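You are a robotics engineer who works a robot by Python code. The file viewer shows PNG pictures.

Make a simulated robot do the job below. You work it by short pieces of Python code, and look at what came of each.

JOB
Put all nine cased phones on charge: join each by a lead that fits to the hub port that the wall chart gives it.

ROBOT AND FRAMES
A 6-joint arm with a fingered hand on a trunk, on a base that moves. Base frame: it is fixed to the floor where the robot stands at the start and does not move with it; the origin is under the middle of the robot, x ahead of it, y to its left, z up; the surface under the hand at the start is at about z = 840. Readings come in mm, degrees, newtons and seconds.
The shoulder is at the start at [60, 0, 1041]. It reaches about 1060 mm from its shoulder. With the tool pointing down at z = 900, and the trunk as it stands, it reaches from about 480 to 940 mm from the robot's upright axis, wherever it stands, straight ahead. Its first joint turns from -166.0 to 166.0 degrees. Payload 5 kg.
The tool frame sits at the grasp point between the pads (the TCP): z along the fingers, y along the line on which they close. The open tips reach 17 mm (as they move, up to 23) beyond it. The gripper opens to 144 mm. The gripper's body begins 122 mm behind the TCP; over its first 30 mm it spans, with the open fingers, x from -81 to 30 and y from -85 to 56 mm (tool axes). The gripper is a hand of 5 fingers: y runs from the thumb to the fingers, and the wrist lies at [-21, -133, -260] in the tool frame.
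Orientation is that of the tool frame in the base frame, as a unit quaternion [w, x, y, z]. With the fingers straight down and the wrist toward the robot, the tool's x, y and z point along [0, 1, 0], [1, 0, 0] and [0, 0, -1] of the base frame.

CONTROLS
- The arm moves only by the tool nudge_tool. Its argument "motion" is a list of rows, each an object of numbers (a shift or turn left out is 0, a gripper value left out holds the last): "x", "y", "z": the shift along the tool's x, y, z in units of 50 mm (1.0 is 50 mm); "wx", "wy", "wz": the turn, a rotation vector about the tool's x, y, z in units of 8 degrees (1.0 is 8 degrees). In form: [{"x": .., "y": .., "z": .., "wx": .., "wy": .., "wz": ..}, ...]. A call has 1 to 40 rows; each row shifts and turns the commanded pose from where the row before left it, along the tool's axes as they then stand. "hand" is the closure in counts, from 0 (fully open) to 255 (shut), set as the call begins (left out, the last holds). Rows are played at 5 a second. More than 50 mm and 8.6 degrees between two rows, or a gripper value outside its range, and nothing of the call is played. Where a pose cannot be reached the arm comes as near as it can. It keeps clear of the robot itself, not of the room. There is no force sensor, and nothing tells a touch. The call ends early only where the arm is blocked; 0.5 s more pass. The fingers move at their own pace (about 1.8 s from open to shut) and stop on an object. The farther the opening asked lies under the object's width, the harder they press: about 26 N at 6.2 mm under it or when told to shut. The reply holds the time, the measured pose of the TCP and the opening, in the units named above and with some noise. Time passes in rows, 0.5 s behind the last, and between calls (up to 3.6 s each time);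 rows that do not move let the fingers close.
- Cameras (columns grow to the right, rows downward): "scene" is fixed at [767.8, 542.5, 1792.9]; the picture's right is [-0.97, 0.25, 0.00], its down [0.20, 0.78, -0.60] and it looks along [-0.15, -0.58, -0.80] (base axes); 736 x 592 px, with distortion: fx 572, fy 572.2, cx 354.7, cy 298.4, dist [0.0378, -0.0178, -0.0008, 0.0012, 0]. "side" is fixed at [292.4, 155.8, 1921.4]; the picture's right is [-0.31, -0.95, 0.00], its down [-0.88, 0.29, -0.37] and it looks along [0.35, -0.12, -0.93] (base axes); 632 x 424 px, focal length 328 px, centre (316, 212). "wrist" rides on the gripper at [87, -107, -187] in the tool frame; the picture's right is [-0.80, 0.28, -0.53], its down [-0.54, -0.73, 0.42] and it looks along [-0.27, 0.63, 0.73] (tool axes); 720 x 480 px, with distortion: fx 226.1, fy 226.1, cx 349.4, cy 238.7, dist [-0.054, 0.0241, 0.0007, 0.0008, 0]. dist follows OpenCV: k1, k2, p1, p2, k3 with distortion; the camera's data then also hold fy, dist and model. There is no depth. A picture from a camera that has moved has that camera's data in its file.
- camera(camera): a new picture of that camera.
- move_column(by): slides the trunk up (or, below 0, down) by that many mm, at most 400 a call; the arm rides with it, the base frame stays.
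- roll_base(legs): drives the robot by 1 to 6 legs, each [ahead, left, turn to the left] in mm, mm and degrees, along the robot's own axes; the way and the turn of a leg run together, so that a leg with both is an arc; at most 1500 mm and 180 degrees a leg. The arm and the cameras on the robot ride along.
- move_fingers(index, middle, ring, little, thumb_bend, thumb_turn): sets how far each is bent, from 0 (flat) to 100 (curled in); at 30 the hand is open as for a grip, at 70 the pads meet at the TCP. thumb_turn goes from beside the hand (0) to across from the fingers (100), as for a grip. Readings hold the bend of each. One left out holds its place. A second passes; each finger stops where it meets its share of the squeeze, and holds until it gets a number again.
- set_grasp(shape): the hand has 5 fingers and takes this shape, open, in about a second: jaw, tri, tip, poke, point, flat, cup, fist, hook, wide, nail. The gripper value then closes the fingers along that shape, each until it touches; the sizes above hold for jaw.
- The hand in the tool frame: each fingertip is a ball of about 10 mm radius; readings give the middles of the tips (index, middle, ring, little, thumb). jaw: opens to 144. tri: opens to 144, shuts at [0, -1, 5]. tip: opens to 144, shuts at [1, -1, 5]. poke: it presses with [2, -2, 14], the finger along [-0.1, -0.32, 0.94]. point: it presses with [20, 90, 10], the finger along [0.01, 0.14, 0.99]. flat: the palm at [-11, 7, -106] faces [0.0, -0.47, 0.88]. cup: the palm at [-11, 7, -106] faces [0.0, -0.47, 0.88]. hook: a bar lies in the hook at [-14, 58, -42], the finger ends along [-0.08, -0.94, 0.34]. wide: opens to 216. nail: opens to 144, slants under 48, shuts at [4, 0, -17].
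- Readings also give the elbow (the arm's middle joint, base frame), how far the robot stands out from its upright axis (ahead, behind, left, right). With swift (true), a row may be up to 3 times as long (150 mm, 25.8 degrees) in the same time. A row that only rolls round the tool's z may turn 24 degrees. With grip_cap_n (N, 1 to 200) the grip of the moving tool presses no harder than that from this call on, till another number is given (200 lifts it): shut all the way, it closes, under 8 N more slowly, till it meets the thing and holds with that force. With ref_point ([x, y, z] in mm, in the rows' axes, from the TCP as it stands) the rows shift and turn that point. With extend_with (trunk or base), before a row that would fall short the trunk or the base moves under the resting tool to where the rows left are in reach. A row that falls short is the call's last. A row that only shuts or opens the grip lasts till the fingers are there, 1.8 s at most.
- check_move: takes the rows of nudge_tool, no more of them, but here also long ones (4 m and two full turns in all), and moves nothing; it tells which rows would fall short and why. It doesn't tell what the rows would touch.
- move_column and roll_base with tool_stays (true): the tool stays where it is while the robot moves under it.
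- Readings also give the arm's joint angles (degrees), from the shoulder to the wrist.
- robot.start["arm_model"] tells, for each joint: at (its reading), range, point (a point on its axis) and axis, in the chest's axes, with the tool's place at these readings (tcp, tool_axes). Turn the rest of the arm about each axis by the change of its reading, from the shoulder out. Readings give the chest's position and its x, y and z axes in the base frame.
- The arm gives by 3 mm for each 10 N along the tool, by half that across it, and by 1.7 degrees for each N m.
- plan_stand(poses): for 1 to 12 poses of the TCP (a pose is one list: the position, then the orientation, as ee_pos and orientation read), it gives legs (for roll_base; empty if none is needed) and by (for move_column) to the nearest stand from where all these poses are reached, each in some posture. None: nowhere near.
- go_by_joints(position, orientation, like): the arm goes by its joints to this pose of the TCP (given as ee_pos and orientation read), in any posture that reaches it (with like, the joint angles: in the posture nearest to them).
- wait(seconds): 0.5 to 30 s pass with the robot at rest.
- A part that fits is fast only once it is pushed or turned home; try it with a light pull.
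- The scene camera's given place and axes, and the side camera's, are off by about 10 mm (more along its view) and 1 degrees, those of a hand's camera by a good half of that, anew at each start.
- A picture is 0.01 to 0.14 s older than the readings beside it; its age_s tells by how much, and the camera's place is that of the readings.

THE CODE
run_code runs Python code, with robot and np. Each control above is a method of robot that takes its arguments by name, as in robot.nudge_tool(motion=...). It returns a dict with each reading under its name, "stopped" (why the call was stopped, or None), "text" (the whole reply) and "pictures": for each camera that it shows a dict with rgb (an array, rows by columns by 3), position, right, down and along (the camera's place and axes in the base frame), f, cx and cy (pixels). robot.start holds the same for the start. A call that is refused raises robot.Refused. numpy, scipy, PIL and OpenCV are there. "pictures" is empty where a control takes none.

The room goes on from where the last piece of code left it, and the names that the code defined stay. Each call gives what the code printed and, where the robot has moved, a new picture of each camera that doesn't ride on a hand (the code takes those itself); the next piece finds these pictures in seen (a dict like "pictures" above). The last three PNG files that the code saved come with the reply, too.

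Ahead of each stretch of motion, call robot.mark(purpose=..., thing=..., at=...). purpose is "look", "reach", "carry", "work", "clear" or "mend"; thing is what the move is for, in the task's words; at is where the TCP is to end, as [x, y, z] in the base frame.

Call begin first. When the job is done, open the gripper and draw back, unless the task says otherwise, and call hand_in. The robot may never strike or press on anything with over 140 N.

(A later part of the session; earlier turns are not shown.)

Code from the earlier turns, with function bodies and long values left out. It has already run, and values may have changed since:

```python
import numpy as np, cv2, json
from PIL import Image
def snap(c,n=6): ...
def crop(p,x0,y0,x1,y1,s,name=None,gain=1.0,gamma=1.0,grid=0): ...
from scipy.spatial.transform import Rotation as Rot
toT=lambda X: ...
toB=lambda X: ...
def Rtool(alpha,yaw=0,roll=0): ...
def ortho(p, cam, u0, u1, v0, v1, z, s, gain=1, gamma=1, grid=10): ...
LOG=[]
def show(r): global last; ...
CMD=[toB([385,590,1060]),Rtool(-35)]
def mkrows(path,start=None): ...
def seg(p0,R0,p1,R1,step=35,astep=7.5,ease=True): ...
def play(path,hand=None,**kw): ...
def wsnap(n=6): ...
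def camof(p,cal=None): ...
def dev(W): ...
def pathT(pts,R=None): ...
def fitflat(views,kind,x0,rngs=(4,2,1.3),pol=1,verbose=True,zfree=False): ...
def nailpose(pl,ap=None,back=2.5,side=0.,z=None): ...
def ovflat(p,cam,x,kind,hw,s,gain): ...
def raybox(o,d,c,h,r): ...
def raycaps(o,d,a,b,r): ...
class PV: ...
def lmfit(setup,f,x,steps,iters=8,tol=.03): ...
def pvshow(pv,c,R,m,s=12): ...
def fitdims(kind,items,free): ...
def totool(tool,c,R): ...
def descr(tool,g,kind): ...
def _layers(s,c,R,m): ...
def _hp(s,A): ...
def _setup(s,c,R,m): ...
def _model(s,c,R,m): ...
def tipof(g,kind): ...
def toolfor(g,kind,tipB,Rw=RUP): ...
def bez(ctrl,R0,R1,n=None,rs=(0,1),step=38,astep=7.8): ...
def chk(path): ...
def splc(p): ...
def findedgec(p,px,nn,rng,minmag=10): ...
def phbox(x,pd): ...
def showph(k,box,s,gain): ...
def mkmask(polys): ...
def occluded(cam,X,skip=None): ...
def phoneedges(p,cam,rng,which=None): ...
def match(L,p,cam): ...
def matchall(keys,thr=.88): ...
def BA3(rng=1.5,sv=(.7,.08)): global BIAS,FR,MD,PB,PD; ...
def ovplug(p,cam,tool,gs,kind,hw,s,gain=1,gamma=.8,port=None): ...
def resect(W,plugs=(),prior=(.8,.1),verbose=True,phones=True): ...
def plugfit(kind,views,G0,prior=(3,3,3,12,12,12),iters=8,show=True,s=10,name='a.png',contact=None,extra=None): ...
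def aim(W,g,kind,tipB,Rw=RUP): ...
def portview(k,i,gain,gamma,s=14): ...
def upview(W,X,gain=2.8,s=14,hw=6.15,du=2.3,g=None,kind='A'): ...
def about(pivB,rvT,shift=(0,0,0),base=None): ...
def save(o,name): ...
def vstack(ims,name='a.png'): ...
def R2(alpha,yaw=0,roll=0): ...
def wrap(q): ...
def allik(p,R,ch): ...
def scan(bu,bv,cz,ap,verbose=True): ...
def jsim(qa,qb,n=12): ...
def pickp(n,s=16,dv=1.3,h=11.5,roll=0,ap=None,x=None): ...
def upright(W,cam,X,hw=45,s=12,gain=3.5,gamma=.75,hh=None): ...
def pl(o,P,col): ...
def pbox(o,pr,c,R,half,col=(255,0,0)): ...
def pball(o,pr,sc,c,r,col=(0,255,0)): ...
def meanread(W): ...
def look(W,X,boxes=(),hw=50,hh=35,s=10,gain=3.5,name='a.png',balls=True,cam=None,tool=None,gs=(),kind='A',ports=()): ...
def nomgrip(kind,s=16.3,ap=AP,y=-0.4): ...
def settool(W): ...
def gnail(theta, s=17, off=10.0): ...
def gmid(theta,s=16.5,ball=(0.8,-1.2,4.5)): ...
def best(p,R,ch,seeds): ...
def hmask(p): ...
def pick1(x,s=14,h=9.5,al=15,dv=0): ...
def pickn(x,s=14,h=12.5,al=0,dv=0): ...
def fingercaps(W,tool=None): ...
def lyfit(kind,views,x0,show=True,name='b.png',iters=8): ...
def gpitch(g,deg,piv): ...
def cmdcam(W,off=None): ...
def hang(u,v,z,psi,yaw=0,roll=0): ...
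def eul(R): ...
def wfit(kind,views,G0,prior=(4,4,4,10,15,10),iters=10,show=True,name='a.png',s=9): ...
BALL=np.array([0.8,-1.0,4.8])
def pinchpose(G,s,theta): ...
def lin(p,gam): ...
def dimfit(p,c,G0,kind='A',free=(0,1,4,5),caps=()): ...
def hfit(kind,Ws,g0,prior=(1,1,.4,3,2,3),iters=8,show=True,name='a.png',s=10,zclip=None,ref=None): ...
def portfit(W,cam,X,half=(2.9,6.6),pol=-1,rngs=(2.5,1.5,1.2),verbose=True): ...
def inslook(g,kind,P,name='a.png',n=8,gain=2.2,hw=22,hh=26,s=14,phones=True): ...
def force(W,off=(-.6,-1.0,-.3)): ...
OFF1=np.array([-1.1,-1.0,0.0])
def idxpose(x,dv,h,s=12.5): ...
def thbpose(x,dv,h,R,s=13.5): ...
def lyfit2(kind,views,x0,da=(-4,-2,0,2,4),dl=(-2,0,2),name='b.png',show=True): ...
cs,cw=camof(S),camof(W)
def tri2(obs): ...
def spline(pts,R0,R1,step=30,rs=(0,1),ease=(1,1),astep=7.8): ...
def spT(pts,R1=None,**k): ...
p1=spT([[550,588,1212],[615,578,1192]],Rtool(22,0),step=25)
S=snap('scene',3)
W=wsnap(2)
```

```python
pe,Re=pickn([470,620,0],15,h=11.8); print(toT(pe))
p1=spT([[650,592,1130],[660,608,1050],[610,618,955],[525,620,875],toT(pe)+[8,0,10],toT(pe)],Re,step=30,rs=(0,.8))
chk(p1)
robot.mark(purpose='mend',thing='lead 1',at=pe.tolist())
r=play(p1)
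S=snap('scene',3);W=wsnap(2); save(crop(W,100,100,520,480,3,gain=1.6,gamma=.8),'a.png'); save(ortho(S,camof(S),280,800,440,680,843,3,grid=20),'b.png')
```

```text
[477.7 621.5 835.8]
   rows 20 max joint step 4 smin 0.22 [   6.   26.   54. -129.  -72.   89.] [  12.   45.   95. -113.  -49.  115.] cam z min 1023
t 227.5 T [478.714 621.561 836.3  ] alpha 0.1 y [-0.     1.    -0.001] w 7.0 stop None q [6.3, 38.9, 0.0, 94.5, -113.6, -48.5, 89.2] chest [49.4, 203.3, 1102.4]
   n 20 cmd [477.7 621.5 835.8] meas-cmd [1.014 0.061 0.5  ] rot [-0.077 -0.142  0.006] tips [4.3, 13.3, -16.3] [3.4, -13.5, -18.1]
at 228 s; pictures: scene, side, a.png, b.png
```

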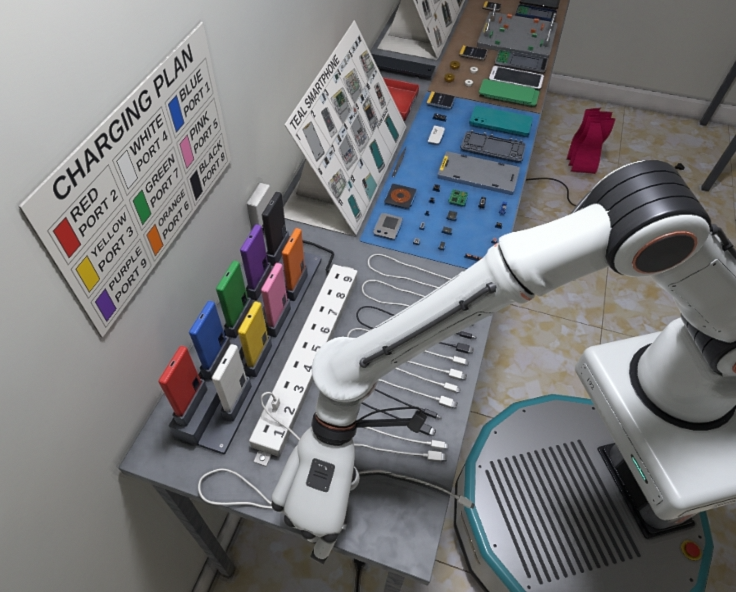

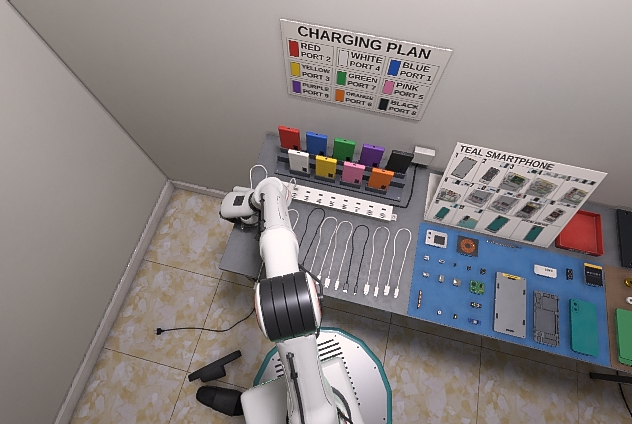

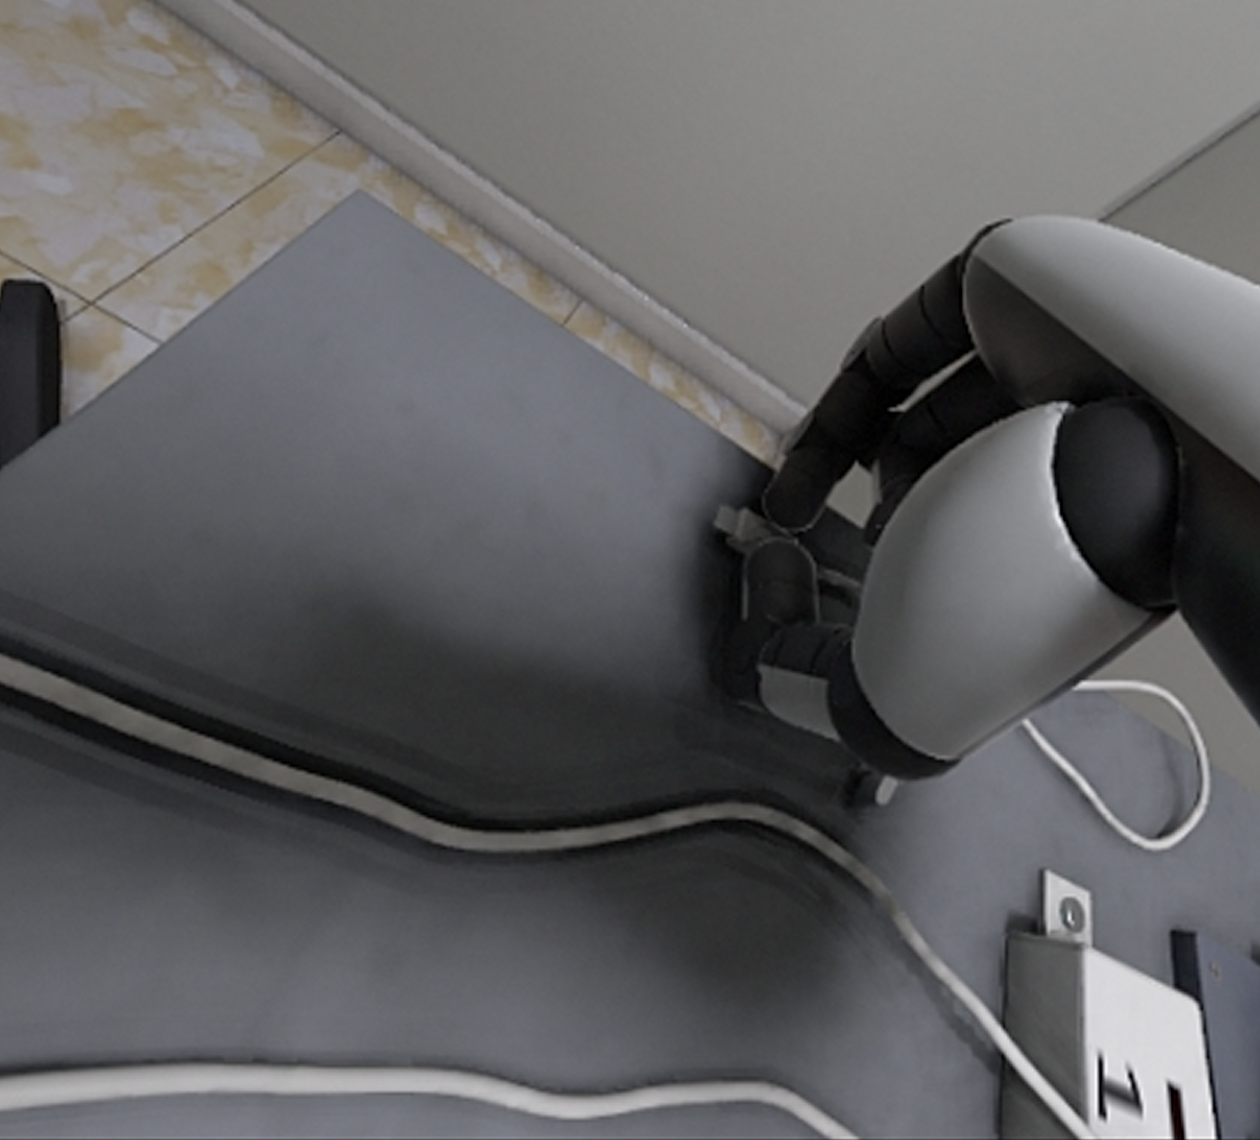

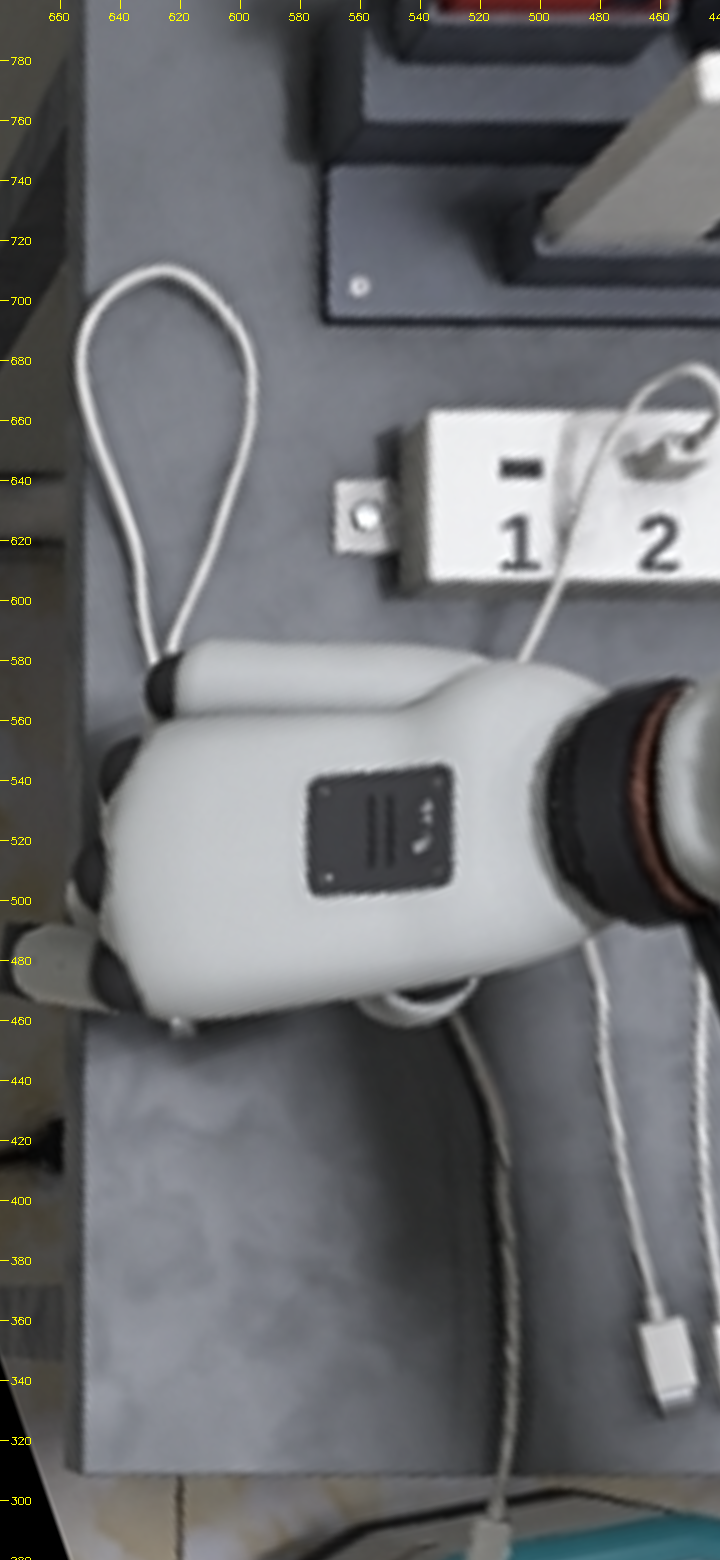

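```python
robot.mark(purpose='clear',thing='lead 1',at=toB([530,590,905]).tolist())
r=play([tuple(CMD)]*2,hand=208,grip_cap_n=26)
r=play(spT([[480,620,865],[530,590,905]],Rtool(-5,15),step=25))
r=show(robot.set_grasp(shape='tip')); LOG[-1]['cmd']=(CMD[0].copy(),CMD[1].copy())
S=snap('scene',4);W=wsnap(4); save(crop(W,100,100,520,480,3,gain=2.2,gamma=.8),'a.png'); save(ortho(W,camof(W),420,640,520,680,846,6,gain=2.2,gamma=.8,grid=20),'b.png')
```

```text
t 230.2 T [478.131 621.541 833.5  ] alpha 0.0 y [-0.     1.    -0.002] w 26.0 stop None q [6.2, 39.1, 0.0, 94.5, -113.4, -48.5, 89.1] chest [49.5, 203.3, 1102.2]
   n 2 cmd [477.7 621.5 835.8] meas-cmd [ 0.431  0.041 -2.3  ] rot [-0.11  -0.032  0.006] tips [3.0, 23.0, -16.2] [3.1, -24.4, -17.8]
t 231.7 T [530.698 590.155 903.   ] alpha -4.8 y [-0.258  0.966 -0.002] w 26.4 stop None q [11.6, 47.1, 0.0, 69.9, -116.1, -81.6, 104.1] chest [50.5, 203.1, 1100.5]
   n 6 cmd [530. 590. 905.] meas-cmd [ 0.698  0.155 -2.   ] rot [-0.081 -0.047 -0.071] tips [4.0, 23.5, -16.4] [3.1, -24.4, -17.8]
t 232.6 T [530.644 590.239 902.9  ] alpha -4.8 y [-0.256  0.967 -0.002] w 137.7 stop None q [11.6, 47.0, 0.0, 70.0, -116.3, -81.4, 104.1] chest [50.4, 203.2, 1100.5]
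at 234 s; pictures: scene, side, a.png, b.png
```

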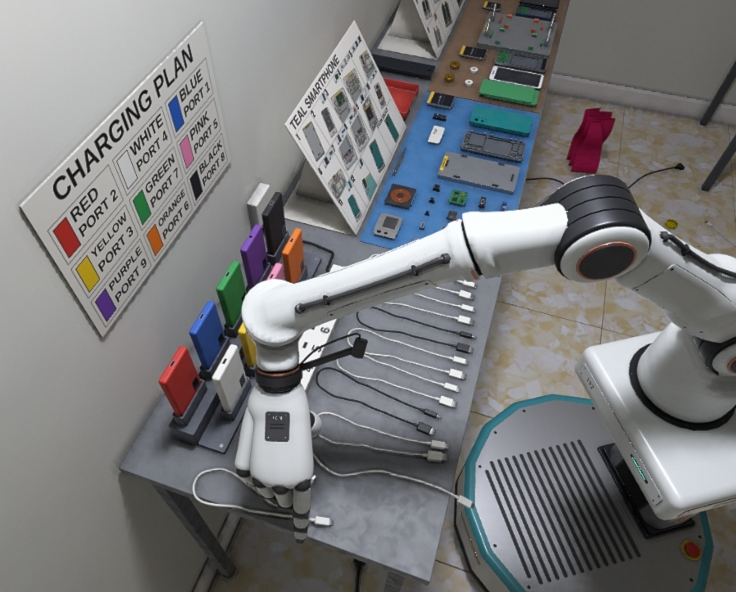

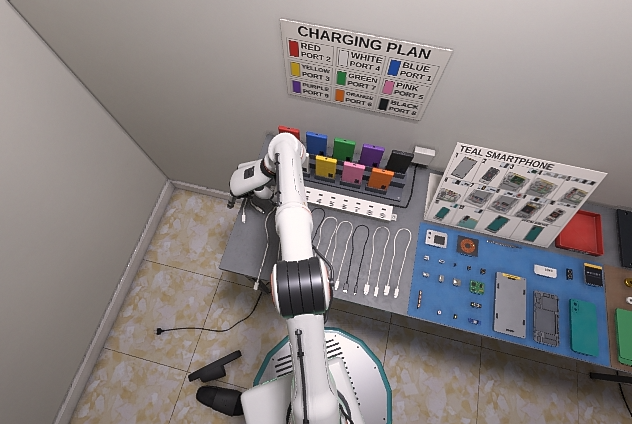

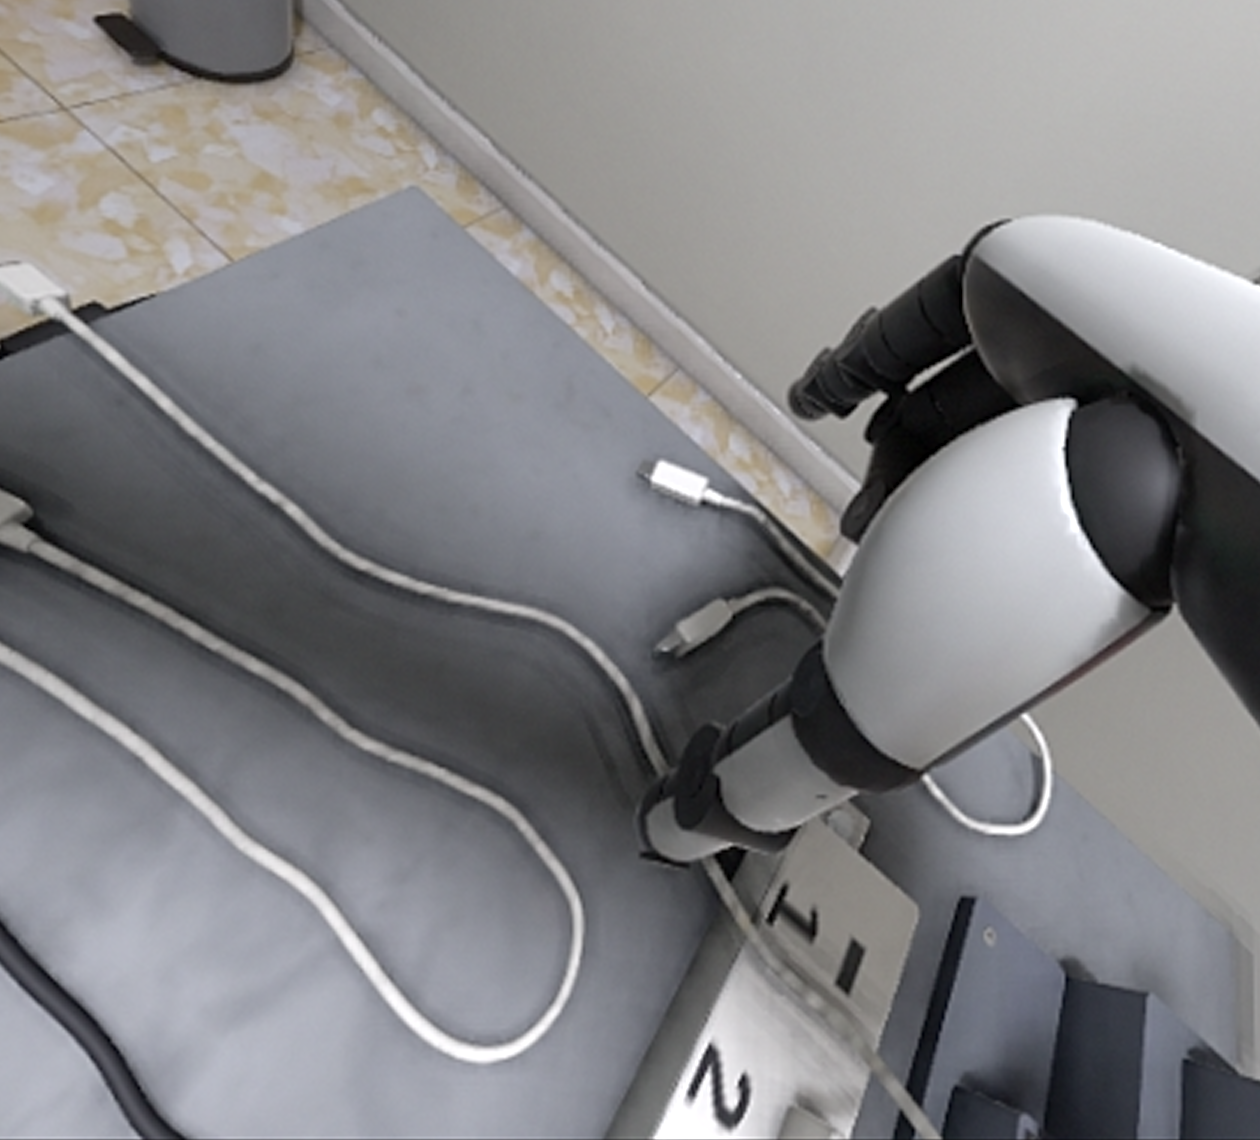

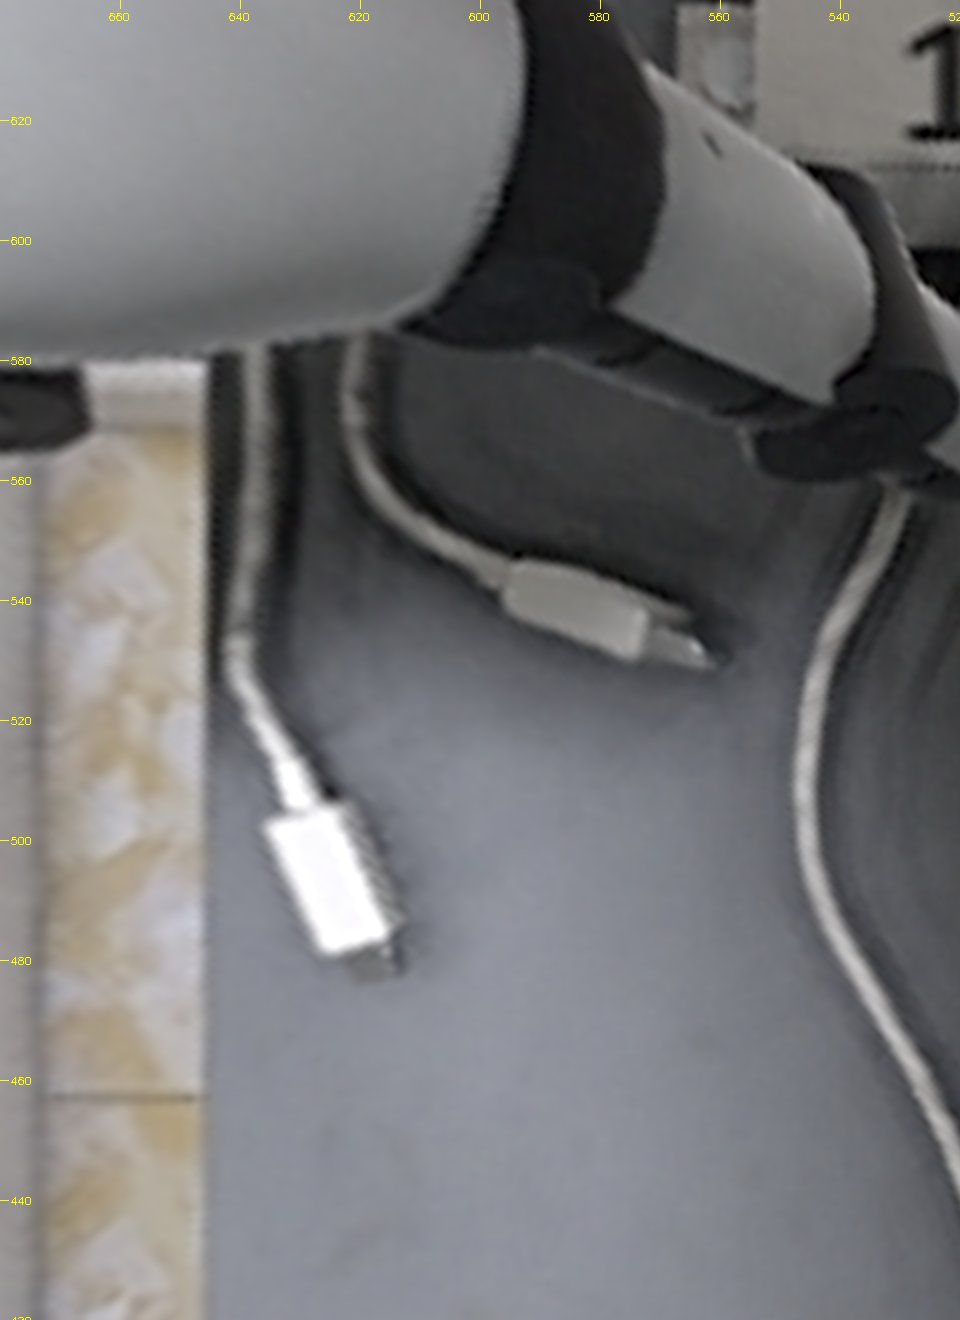

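```python
resect(W,[],phones=False)
ims=[]
for z,ro in [(849,90),(848,55),(848,-55),(844.5,0)]:
    c0=camof(W).onz(W['camr'].proj(toB([538,584,846])),z)
    t=toT(c0)
    G=wfit('A',[(W,W['camr'])],hang(t[0],t[1],z,0,70,ro),prior=(4,4,1,20,5,10),name='b.png',s=10)
    ims.append(np.array(Image.open('b.png')))
vstack(ims,'b.png')
o,pr,sc=upright(W,W['camr'],toB([538,584,846]),hw=40,hh=25,s=16,gain=3); save(o,'a.png')
```

```text
resect n 7 0 cost 4/20 d [ 0.225 -0.879  0.87   0.017 -0.06  -0.027] tool [529.618 589.104 903.038] -cmd [-0.382 -0.896 -1.962] rot [-0.062 -0.119 -0.132]
wfit A c [537.668 579.228 851.783] psi,yaw,roll [-2.385 73.042 88.449] cost 3.01 sd [0.195 0.338 0.036 0.176 0.172 0.792]
wfit A c [538.357 580.59  846.703] psi,yaw,roll [ 3.668 70.924 62.942] cost 2.75 sd [0.087 0.116 0.078 0.382 0.223 0.33 ]
wfit A c [540.912 585.059 843.712] psi,yaw,roll [  8.213  72.759 -47.529] cost 2.49 sd [0.292 0.428 0.311 0.311 0.386 0.411]
wfit A c [540.058 583.58  843.974] psi,yaw,roll [ 3.865 69.714 -1.241] cost 3.12 sd [0.136 0.028 0.217 0.078 0.632 0.185]
at 234 s; pictures: b.png, a.png
```

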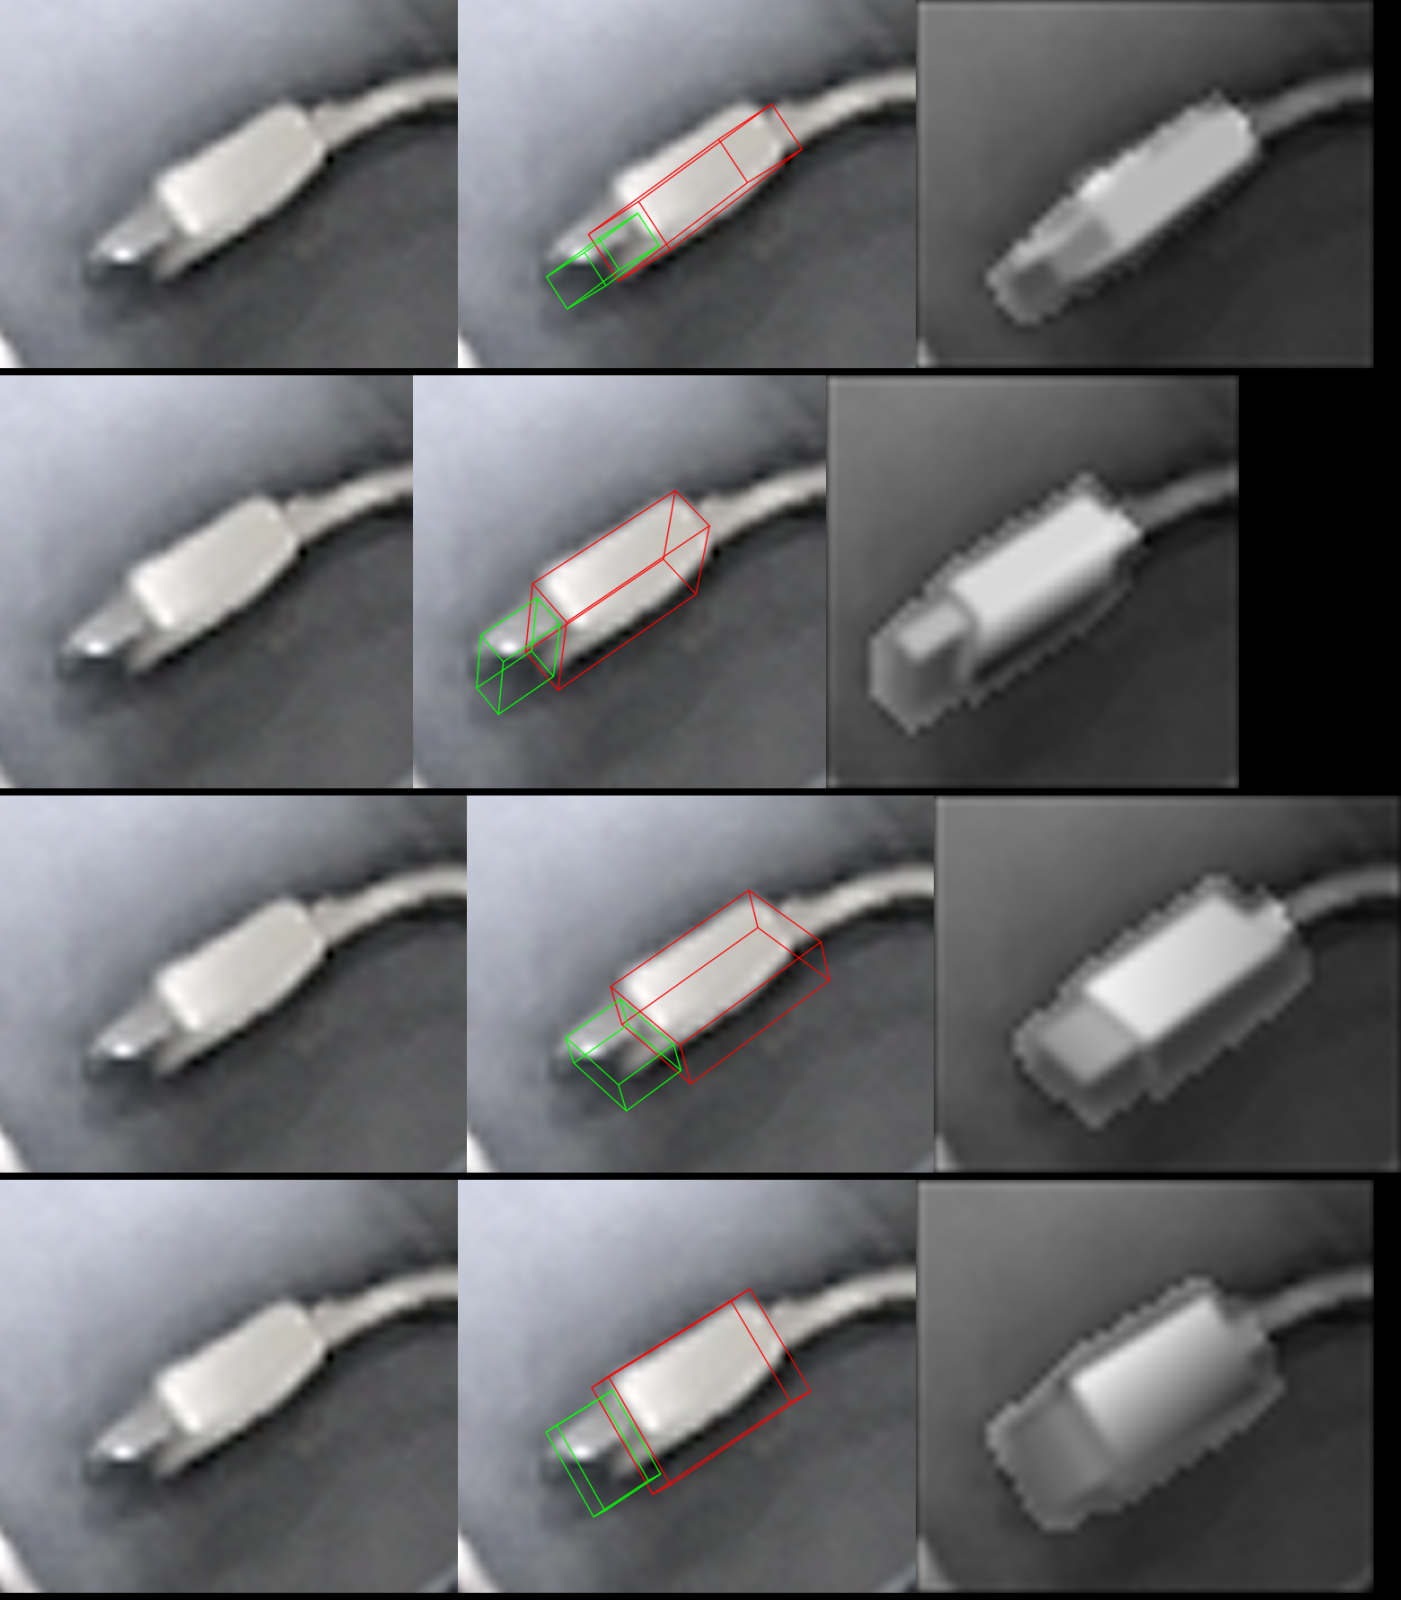

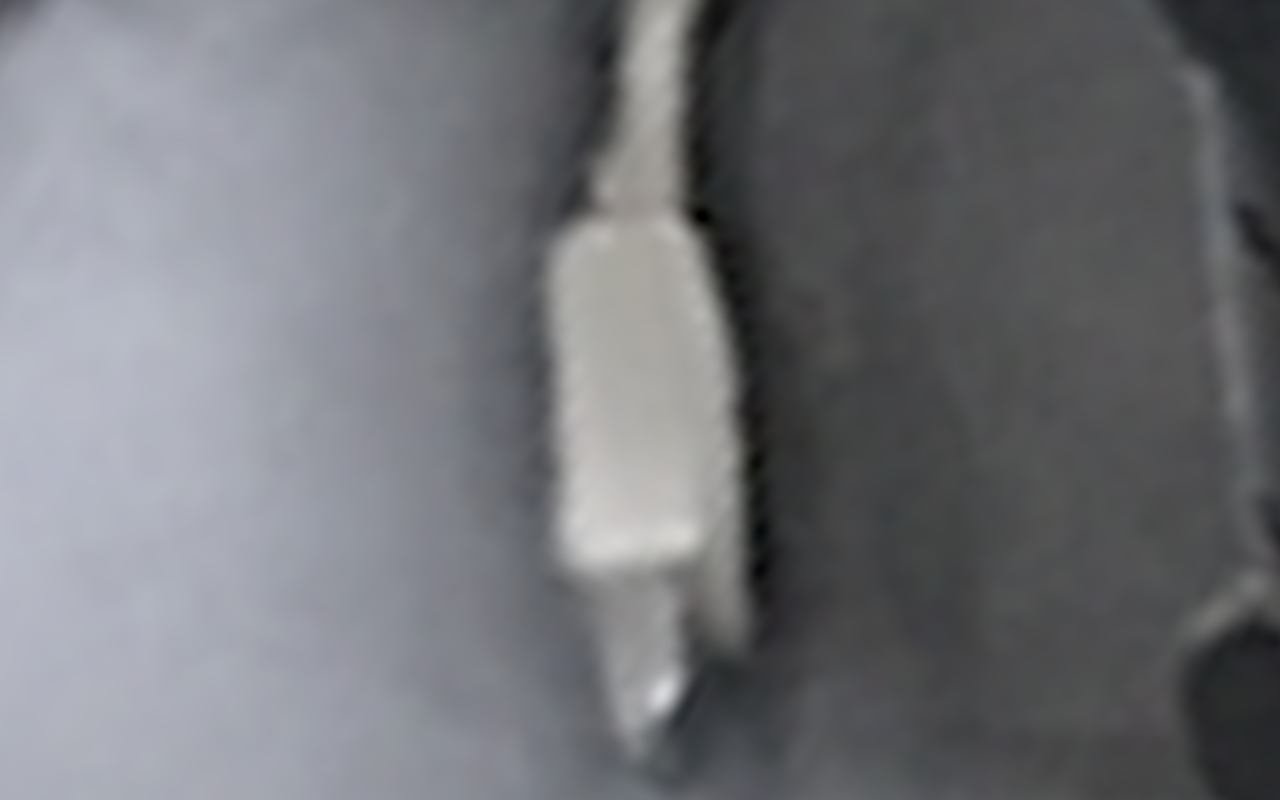

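```python
print([ (i,LOG[i]['gripper_width'],LOG[i]['fingertips'][0],LOG[i]['fingertips'][4]) for i in (44,46,47,64,65,69,70,80,81)])
TH=np.array([-.2,-21.5,4.0])
def thumbat(XT,R): return toB(XT)-R@TH-toB(OFF1)
R1=Rtool(-8,26,8)
ph=thumbat([541,581,841+33],R1); print(toT(ph))
R2=Rtool(-14,-32,8); pe=thumbat([360,578,857],R2)
p1=seg(CMD[0],CMD[1],ph,R1,step=6)
chk(p1+seg(ph,R1,pe,R2))
print(robot.check_move(motion=mkrows(p1+seg(ph,R1,pe,R2)))['text'][:300])
print([ (np.array(j['range'])) for j in robot.start['arm_model']['joints']] if 'joints' in robot.start['arm_model'] else robot.start['arm_model'])
```

```text
[(44, 21.9, [0.0, 21.2, 5.5], [-0.4, -22.6, 4.4]), (46, 21.9, [0.0, 21.2, 5.5], [-0.4, -22.6, 4.4]), (47, 26.4, [0.3, 24.3, 6.0], [-0.6, -24.4, 4.1]), (64, 28.4, [0.6, 15.5, 4.0], [1.3, -23.8, 2.7]), (65, 19.6, [2.1, 12.7, 5.2], [0.9, -23.8, 3.5]), (69, 27.5, [-0.5, 22.1, 6.3], [-0.3, -23.6, 4.2]), (70, 13.5, [1.0, 13.3, 4.0], [-0.3, -17.4, 3.8]), (80, 20.7, [1.8, 19.0, 4.9], [1.3, -20.3, 3.4]), (81, 28.2, [0.7, 23.4, 6.1], [0.5, -24.9, 4.8])]
[533.332 600.794 880.942]
   rows 16 max joint step 10 smin 0.21 [   7.   21.   53. -115. -101.   75.] [ 13.  60. 127. -74. -38. 105.] cam z min 1050
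every row is in reach
fingertips at the last pose, as now bent (base frame): [[708.0, 332.0, 869.0], [636.0, 267.0, 924.0], [642.0, 242.0, 929.0], [648.0, 225.0, 934.0], [562.0, 264.0, 848.0]]
{'at': [30.04, -12.43, 0.0, 98.79, -0.37, 73.02, -54.77], 'range': [[-164.0, 164.0], [-84.0, 118.0], [0.0, 0.0], [2.0, 147.0], [-164.0, 164.0], [-164.0, 164.0], [-172.0, 172.0]], 'point': [[59.7, 0.0, -171.4], [59.6, 0.0, 0.3], [39.8, 11.4, 103.9], [26.6, 18.9, 354.1], [137.8, -45.4, 401.6], [378.9, -184.8, 419.4], [421.0, -184.8, 363.5]], 'axis': [[0.0004, 0.0, -1.0], [0.5005, 0.8657, 0.0002], [0.0, 0.0, 0.0], [0.5005, 0.8657, 0.0002], [0.8639, -0.4995, 0.0639], [0.8659, 0.4996, 0.0266], [0.6021, 0.0001, -0.7984]], 'slides': [False, False, False, False, False, False, False], 'tcp': [512.3, -163.5, 159.2], 'tool_axes': [[0.0, 1.0, 0.0], [1.0, 0.0, 0.0004], [0.0004, 0.0, -1.0]]}
at 237 s; pictures: scene, side
```

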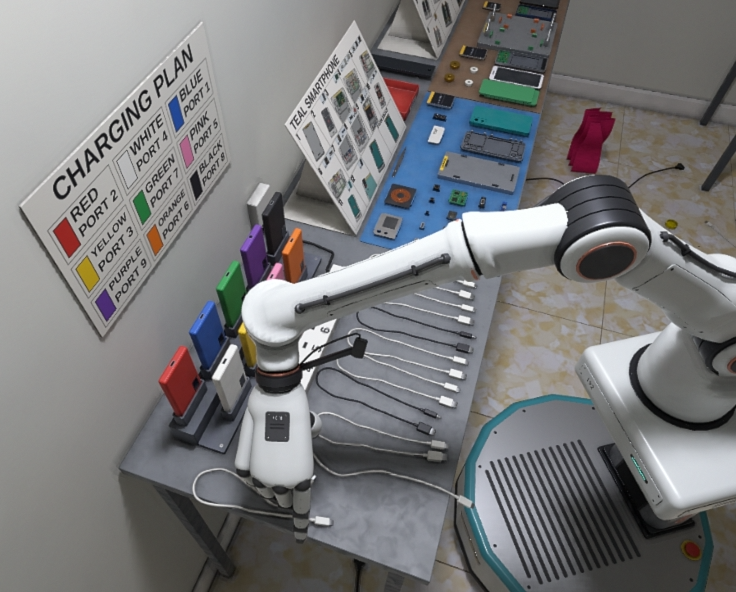

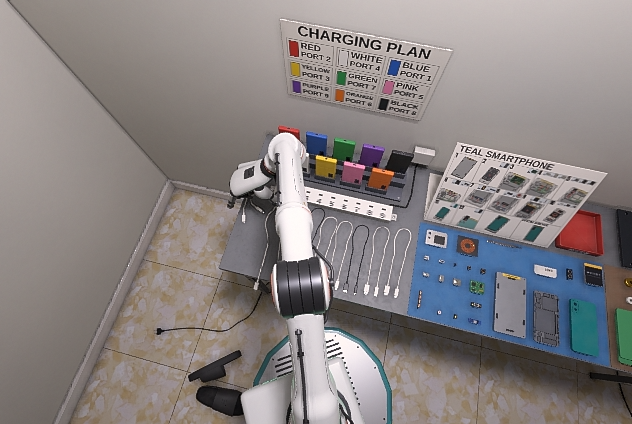

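```python
robot.mark(purpose='mend',thing='lead 1 hub plug',at=ph.tolist())
p1=seg(CMD[0],CMD[1],ph,R1,step=4.5)
r=play(p1,hand=214,grip_cap_n=26)
W=wsnap(4); resect(W,[],phones=False)
pt,R,ft=meanread(W); print('thumb',toT(W['tool'][0]+W['tool'][1]@ft[4]),'index',toT(W['tool'][0]+W['tool'][1]@ft[0]))
_=look(W,toB([538,583,850]),hw=45,hh=30,s=10,cam=W['camr'],tool=W['tool'],gs=[totool(W['tool'],*hang(538,581.5,849,0,71,65))])
```

```text
t 238.8 T [533.729 600.57  879.3  ] alpha -10.7 y [-0.434  0.89   0.142] w 27.1 stop None q [12.9, 60.3, 0.0, 53.4, -104.8, -100.6, 104.9] chest [50.6, 203.1, 1100.5]
   n 8 cmd [533.332 600.794 880.942] meas-cmd [ 0.396 -0.224 -1.642] rot [ 0.205 -0.054 -0.027] tips [1.9, 13.9, 4.4] [1.3, -23.4, 3.3]
resect n 1 0 cost 0/8 d [-0.4    0.032 -0.011 -0.002 -0.016  0.014] tool [533.002 599.739 879.098] -cmd [-0.33  -1.055 -1.845] rot [ 0.172 -0.066 -0.043]
thumb [541.394 578.545 872.73 ] index [524.488 611.542 877.005]
at 239 s; pictures: scene, side, a.png
```

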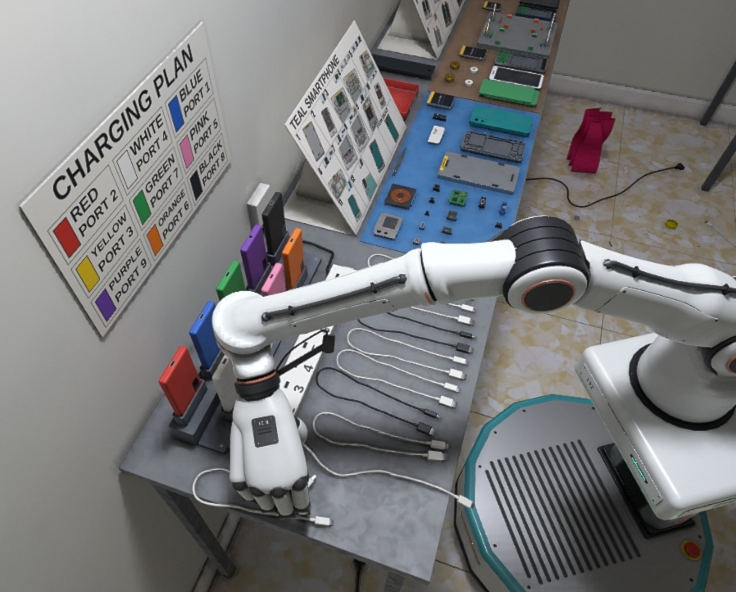

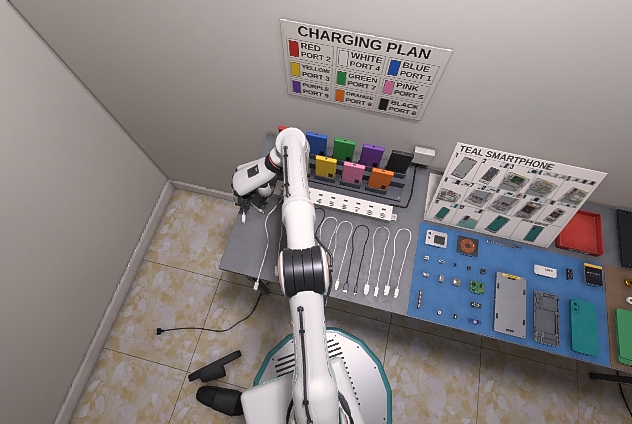

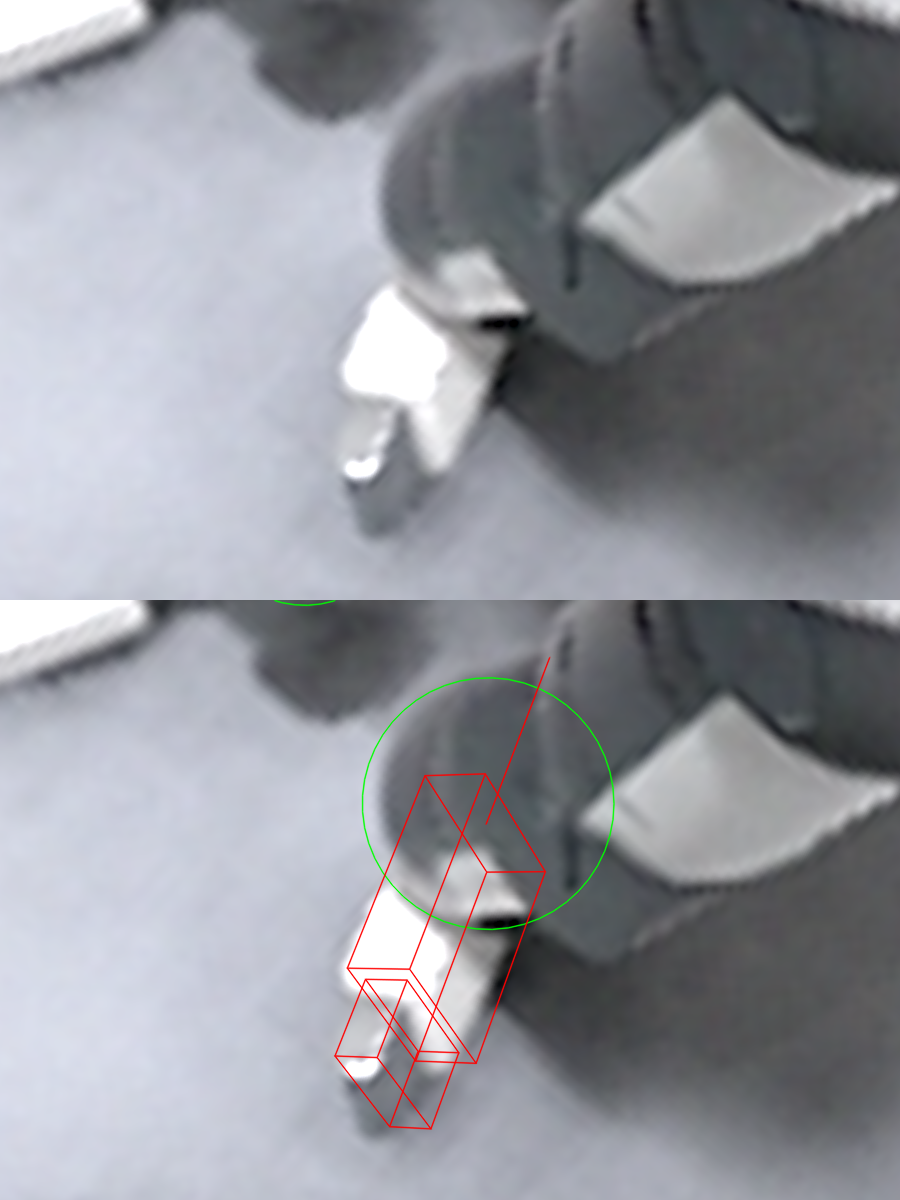

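```python
W=wsnap(2); settool(W); pt,R,ft=meanread(W); th=toT(W['tool'][0]+W['tool'][1]@ft[4]); print(th,ft[0],ft[4])
c=toT(CMD[0]); pts=[c+np.array(x)-th for x in ([541.5,580,867],[540,581,863],[536.5,582.5,859.8],[533.5,583.5,857.2])]
robot.mark(purpose='mend',thing='lead 1 hub plug',at=toB(pts[-1]).tolist())
r=play(pathT(pts))
W=wsnap(4); settool(W)
pt,R,ft=meanread(W); print('thumb',toT(W['tool'][0]+W['tool'][1]@ft[4]),'index',toT(W['tool'][0]+W['tool'][1]@ft[0]))
_=look(W,toB([533,583,850]),hw=45,hh=30,s=10,cam=W['camr'],tool=W['tool'],gs=[totool(W['tool'],*hang(533.5,583,844.5,0,71,0))])
```

```text
[541.685 578.845 872.962] [ 1.9 13.9  4.4] [  1.3 -23.4   3.3]
t 240.1 T [531.152 602.714 875.7  ] alpha -9.6 y [-0.435  0.892  0.119] w 21.9 stop None q [12.2, 59.3, 0.0, 55.1, -106.6, -98.1, 103.7] chest [49.5, 200.9, 1102.1]
   n 4 cmd [525.147 605.449 865.18 ] meas-cmd [ 6.005 -2.735 10.52 ] rot [-0.771 -1.136 -0.079] tips [0.9, 21.7, 6.2] [-0.2, -24.0, 3.7]
thumb [540.12  580.87  870.483] index [518.861 621.293 873.646]
at 240 s; pictures: scene, side, a.png
```

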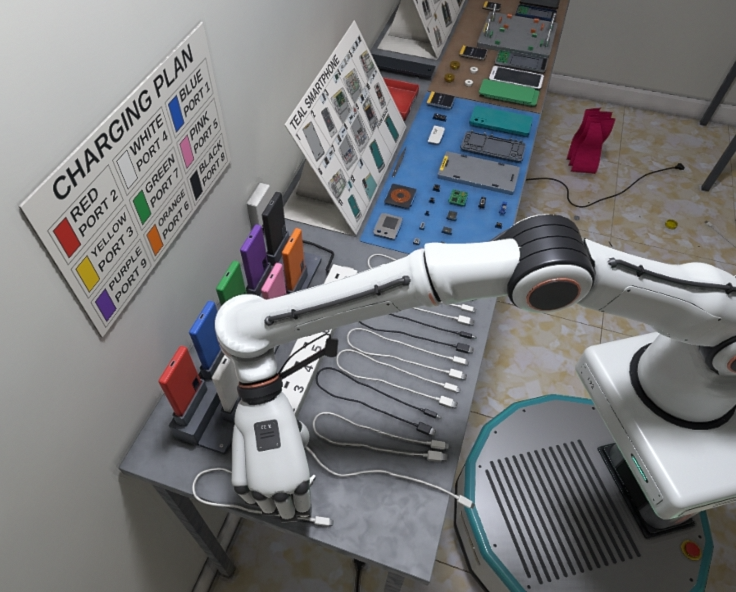

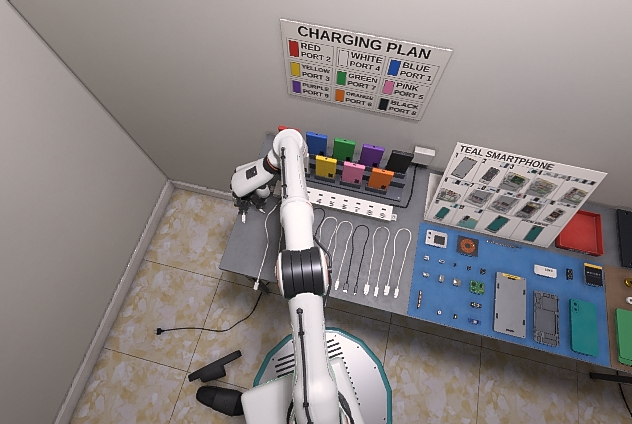

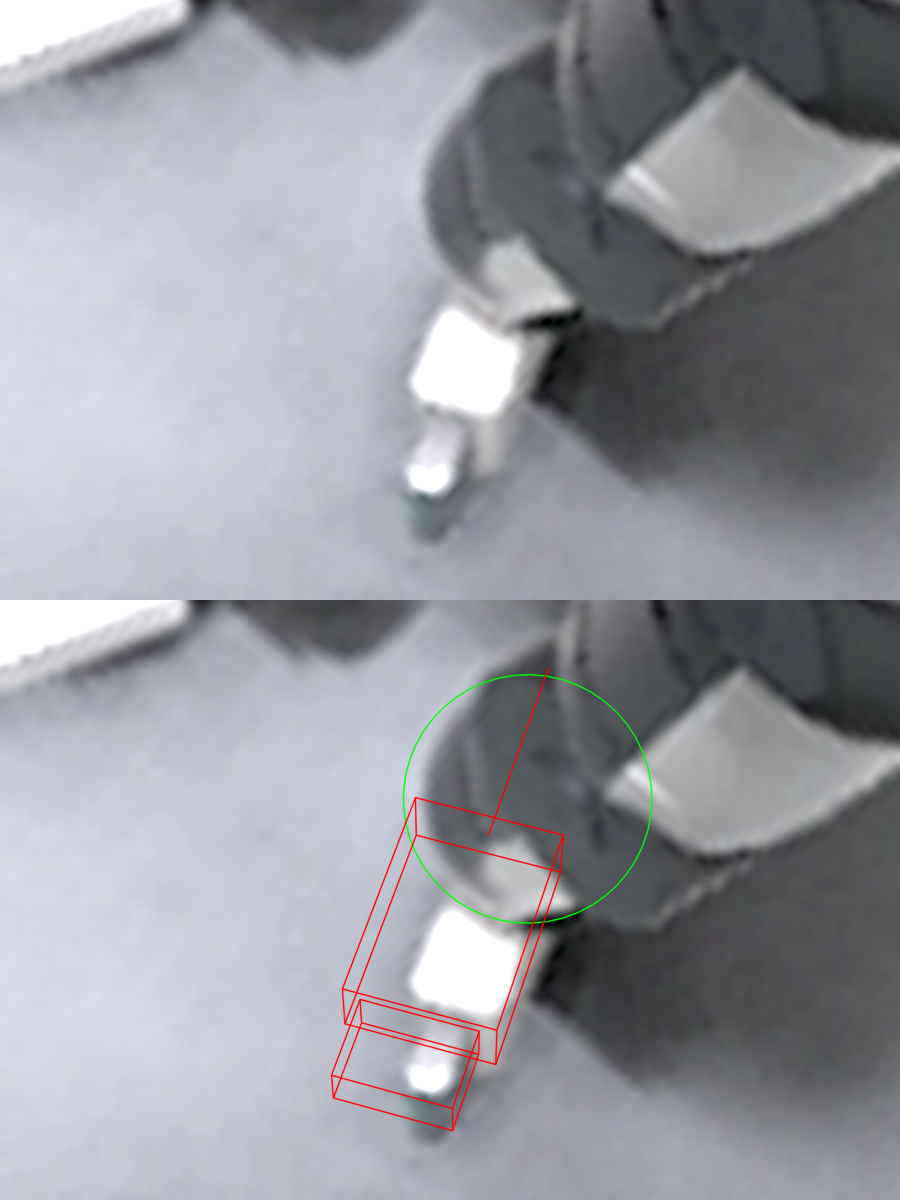

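```python
def ballpose(XT,R): return toB(XT)-R@BALL-toB(OFF1)
R1=Rtool(-8,48,0); p=ballpose([541,586,879],R1); print(toT(p))
up=(CMD[0]+toB([6,-3,19]),CMD[1].copy())
path=[up]+spline([up[0],(up[0]+p)/2+[0,0,3],p],CMD[1],R1,step=8)
chk(path)
robot.mark(purpose='mend',thing='lead 1 hub plug',at=p.tolist())
r=play(path)
W=wsnap(4); settool(W)
pt,R,ft=meanread(W); print('thumb',toT(W['tool'][0]+W['tool'][1]@ft[4]),'index',toT(W['tool'][0]+W['tool'][1]@ft[0]))
_=look(W,toB([538,583,855]),hw=45,hh=35,s=10,cam=W['camr'],tool=W['tool'],gs=[totool(W['tool'],*hang(538,581.5,849,0,71,80))])
```

```text
[542.334 588.754 883.642]
   rows 6 max joint step 8 smin 0.06 [   9.   60.   24. -105. -130.  105.] [  13.   75.   54. -102. -101.  117.] cam z min 1065
t 242.5 T [541.899 587.752 882.8  ] alpha -5.4 y [-0.74   0.672  0.002] w 21.8 stop None q [8.9, 74.3, 0.0, 24.1, -101.9, -129.3, 116.6] chest [50.9, 202.9, 1100.0]
   n 6 cmd [542.334 588.754 883.642] meas-cmd [-0.435 -1.003 -0.842] rot [ 0.175 -0.025 -0.256] tips [0.9, 21.7, 6.2] [0.2, -22.4, 3.7]
thumb [559.083 572.722 878.648] index [525.728 601.598 876.368]
at 243 s; pictures: scene, side, a.png
```

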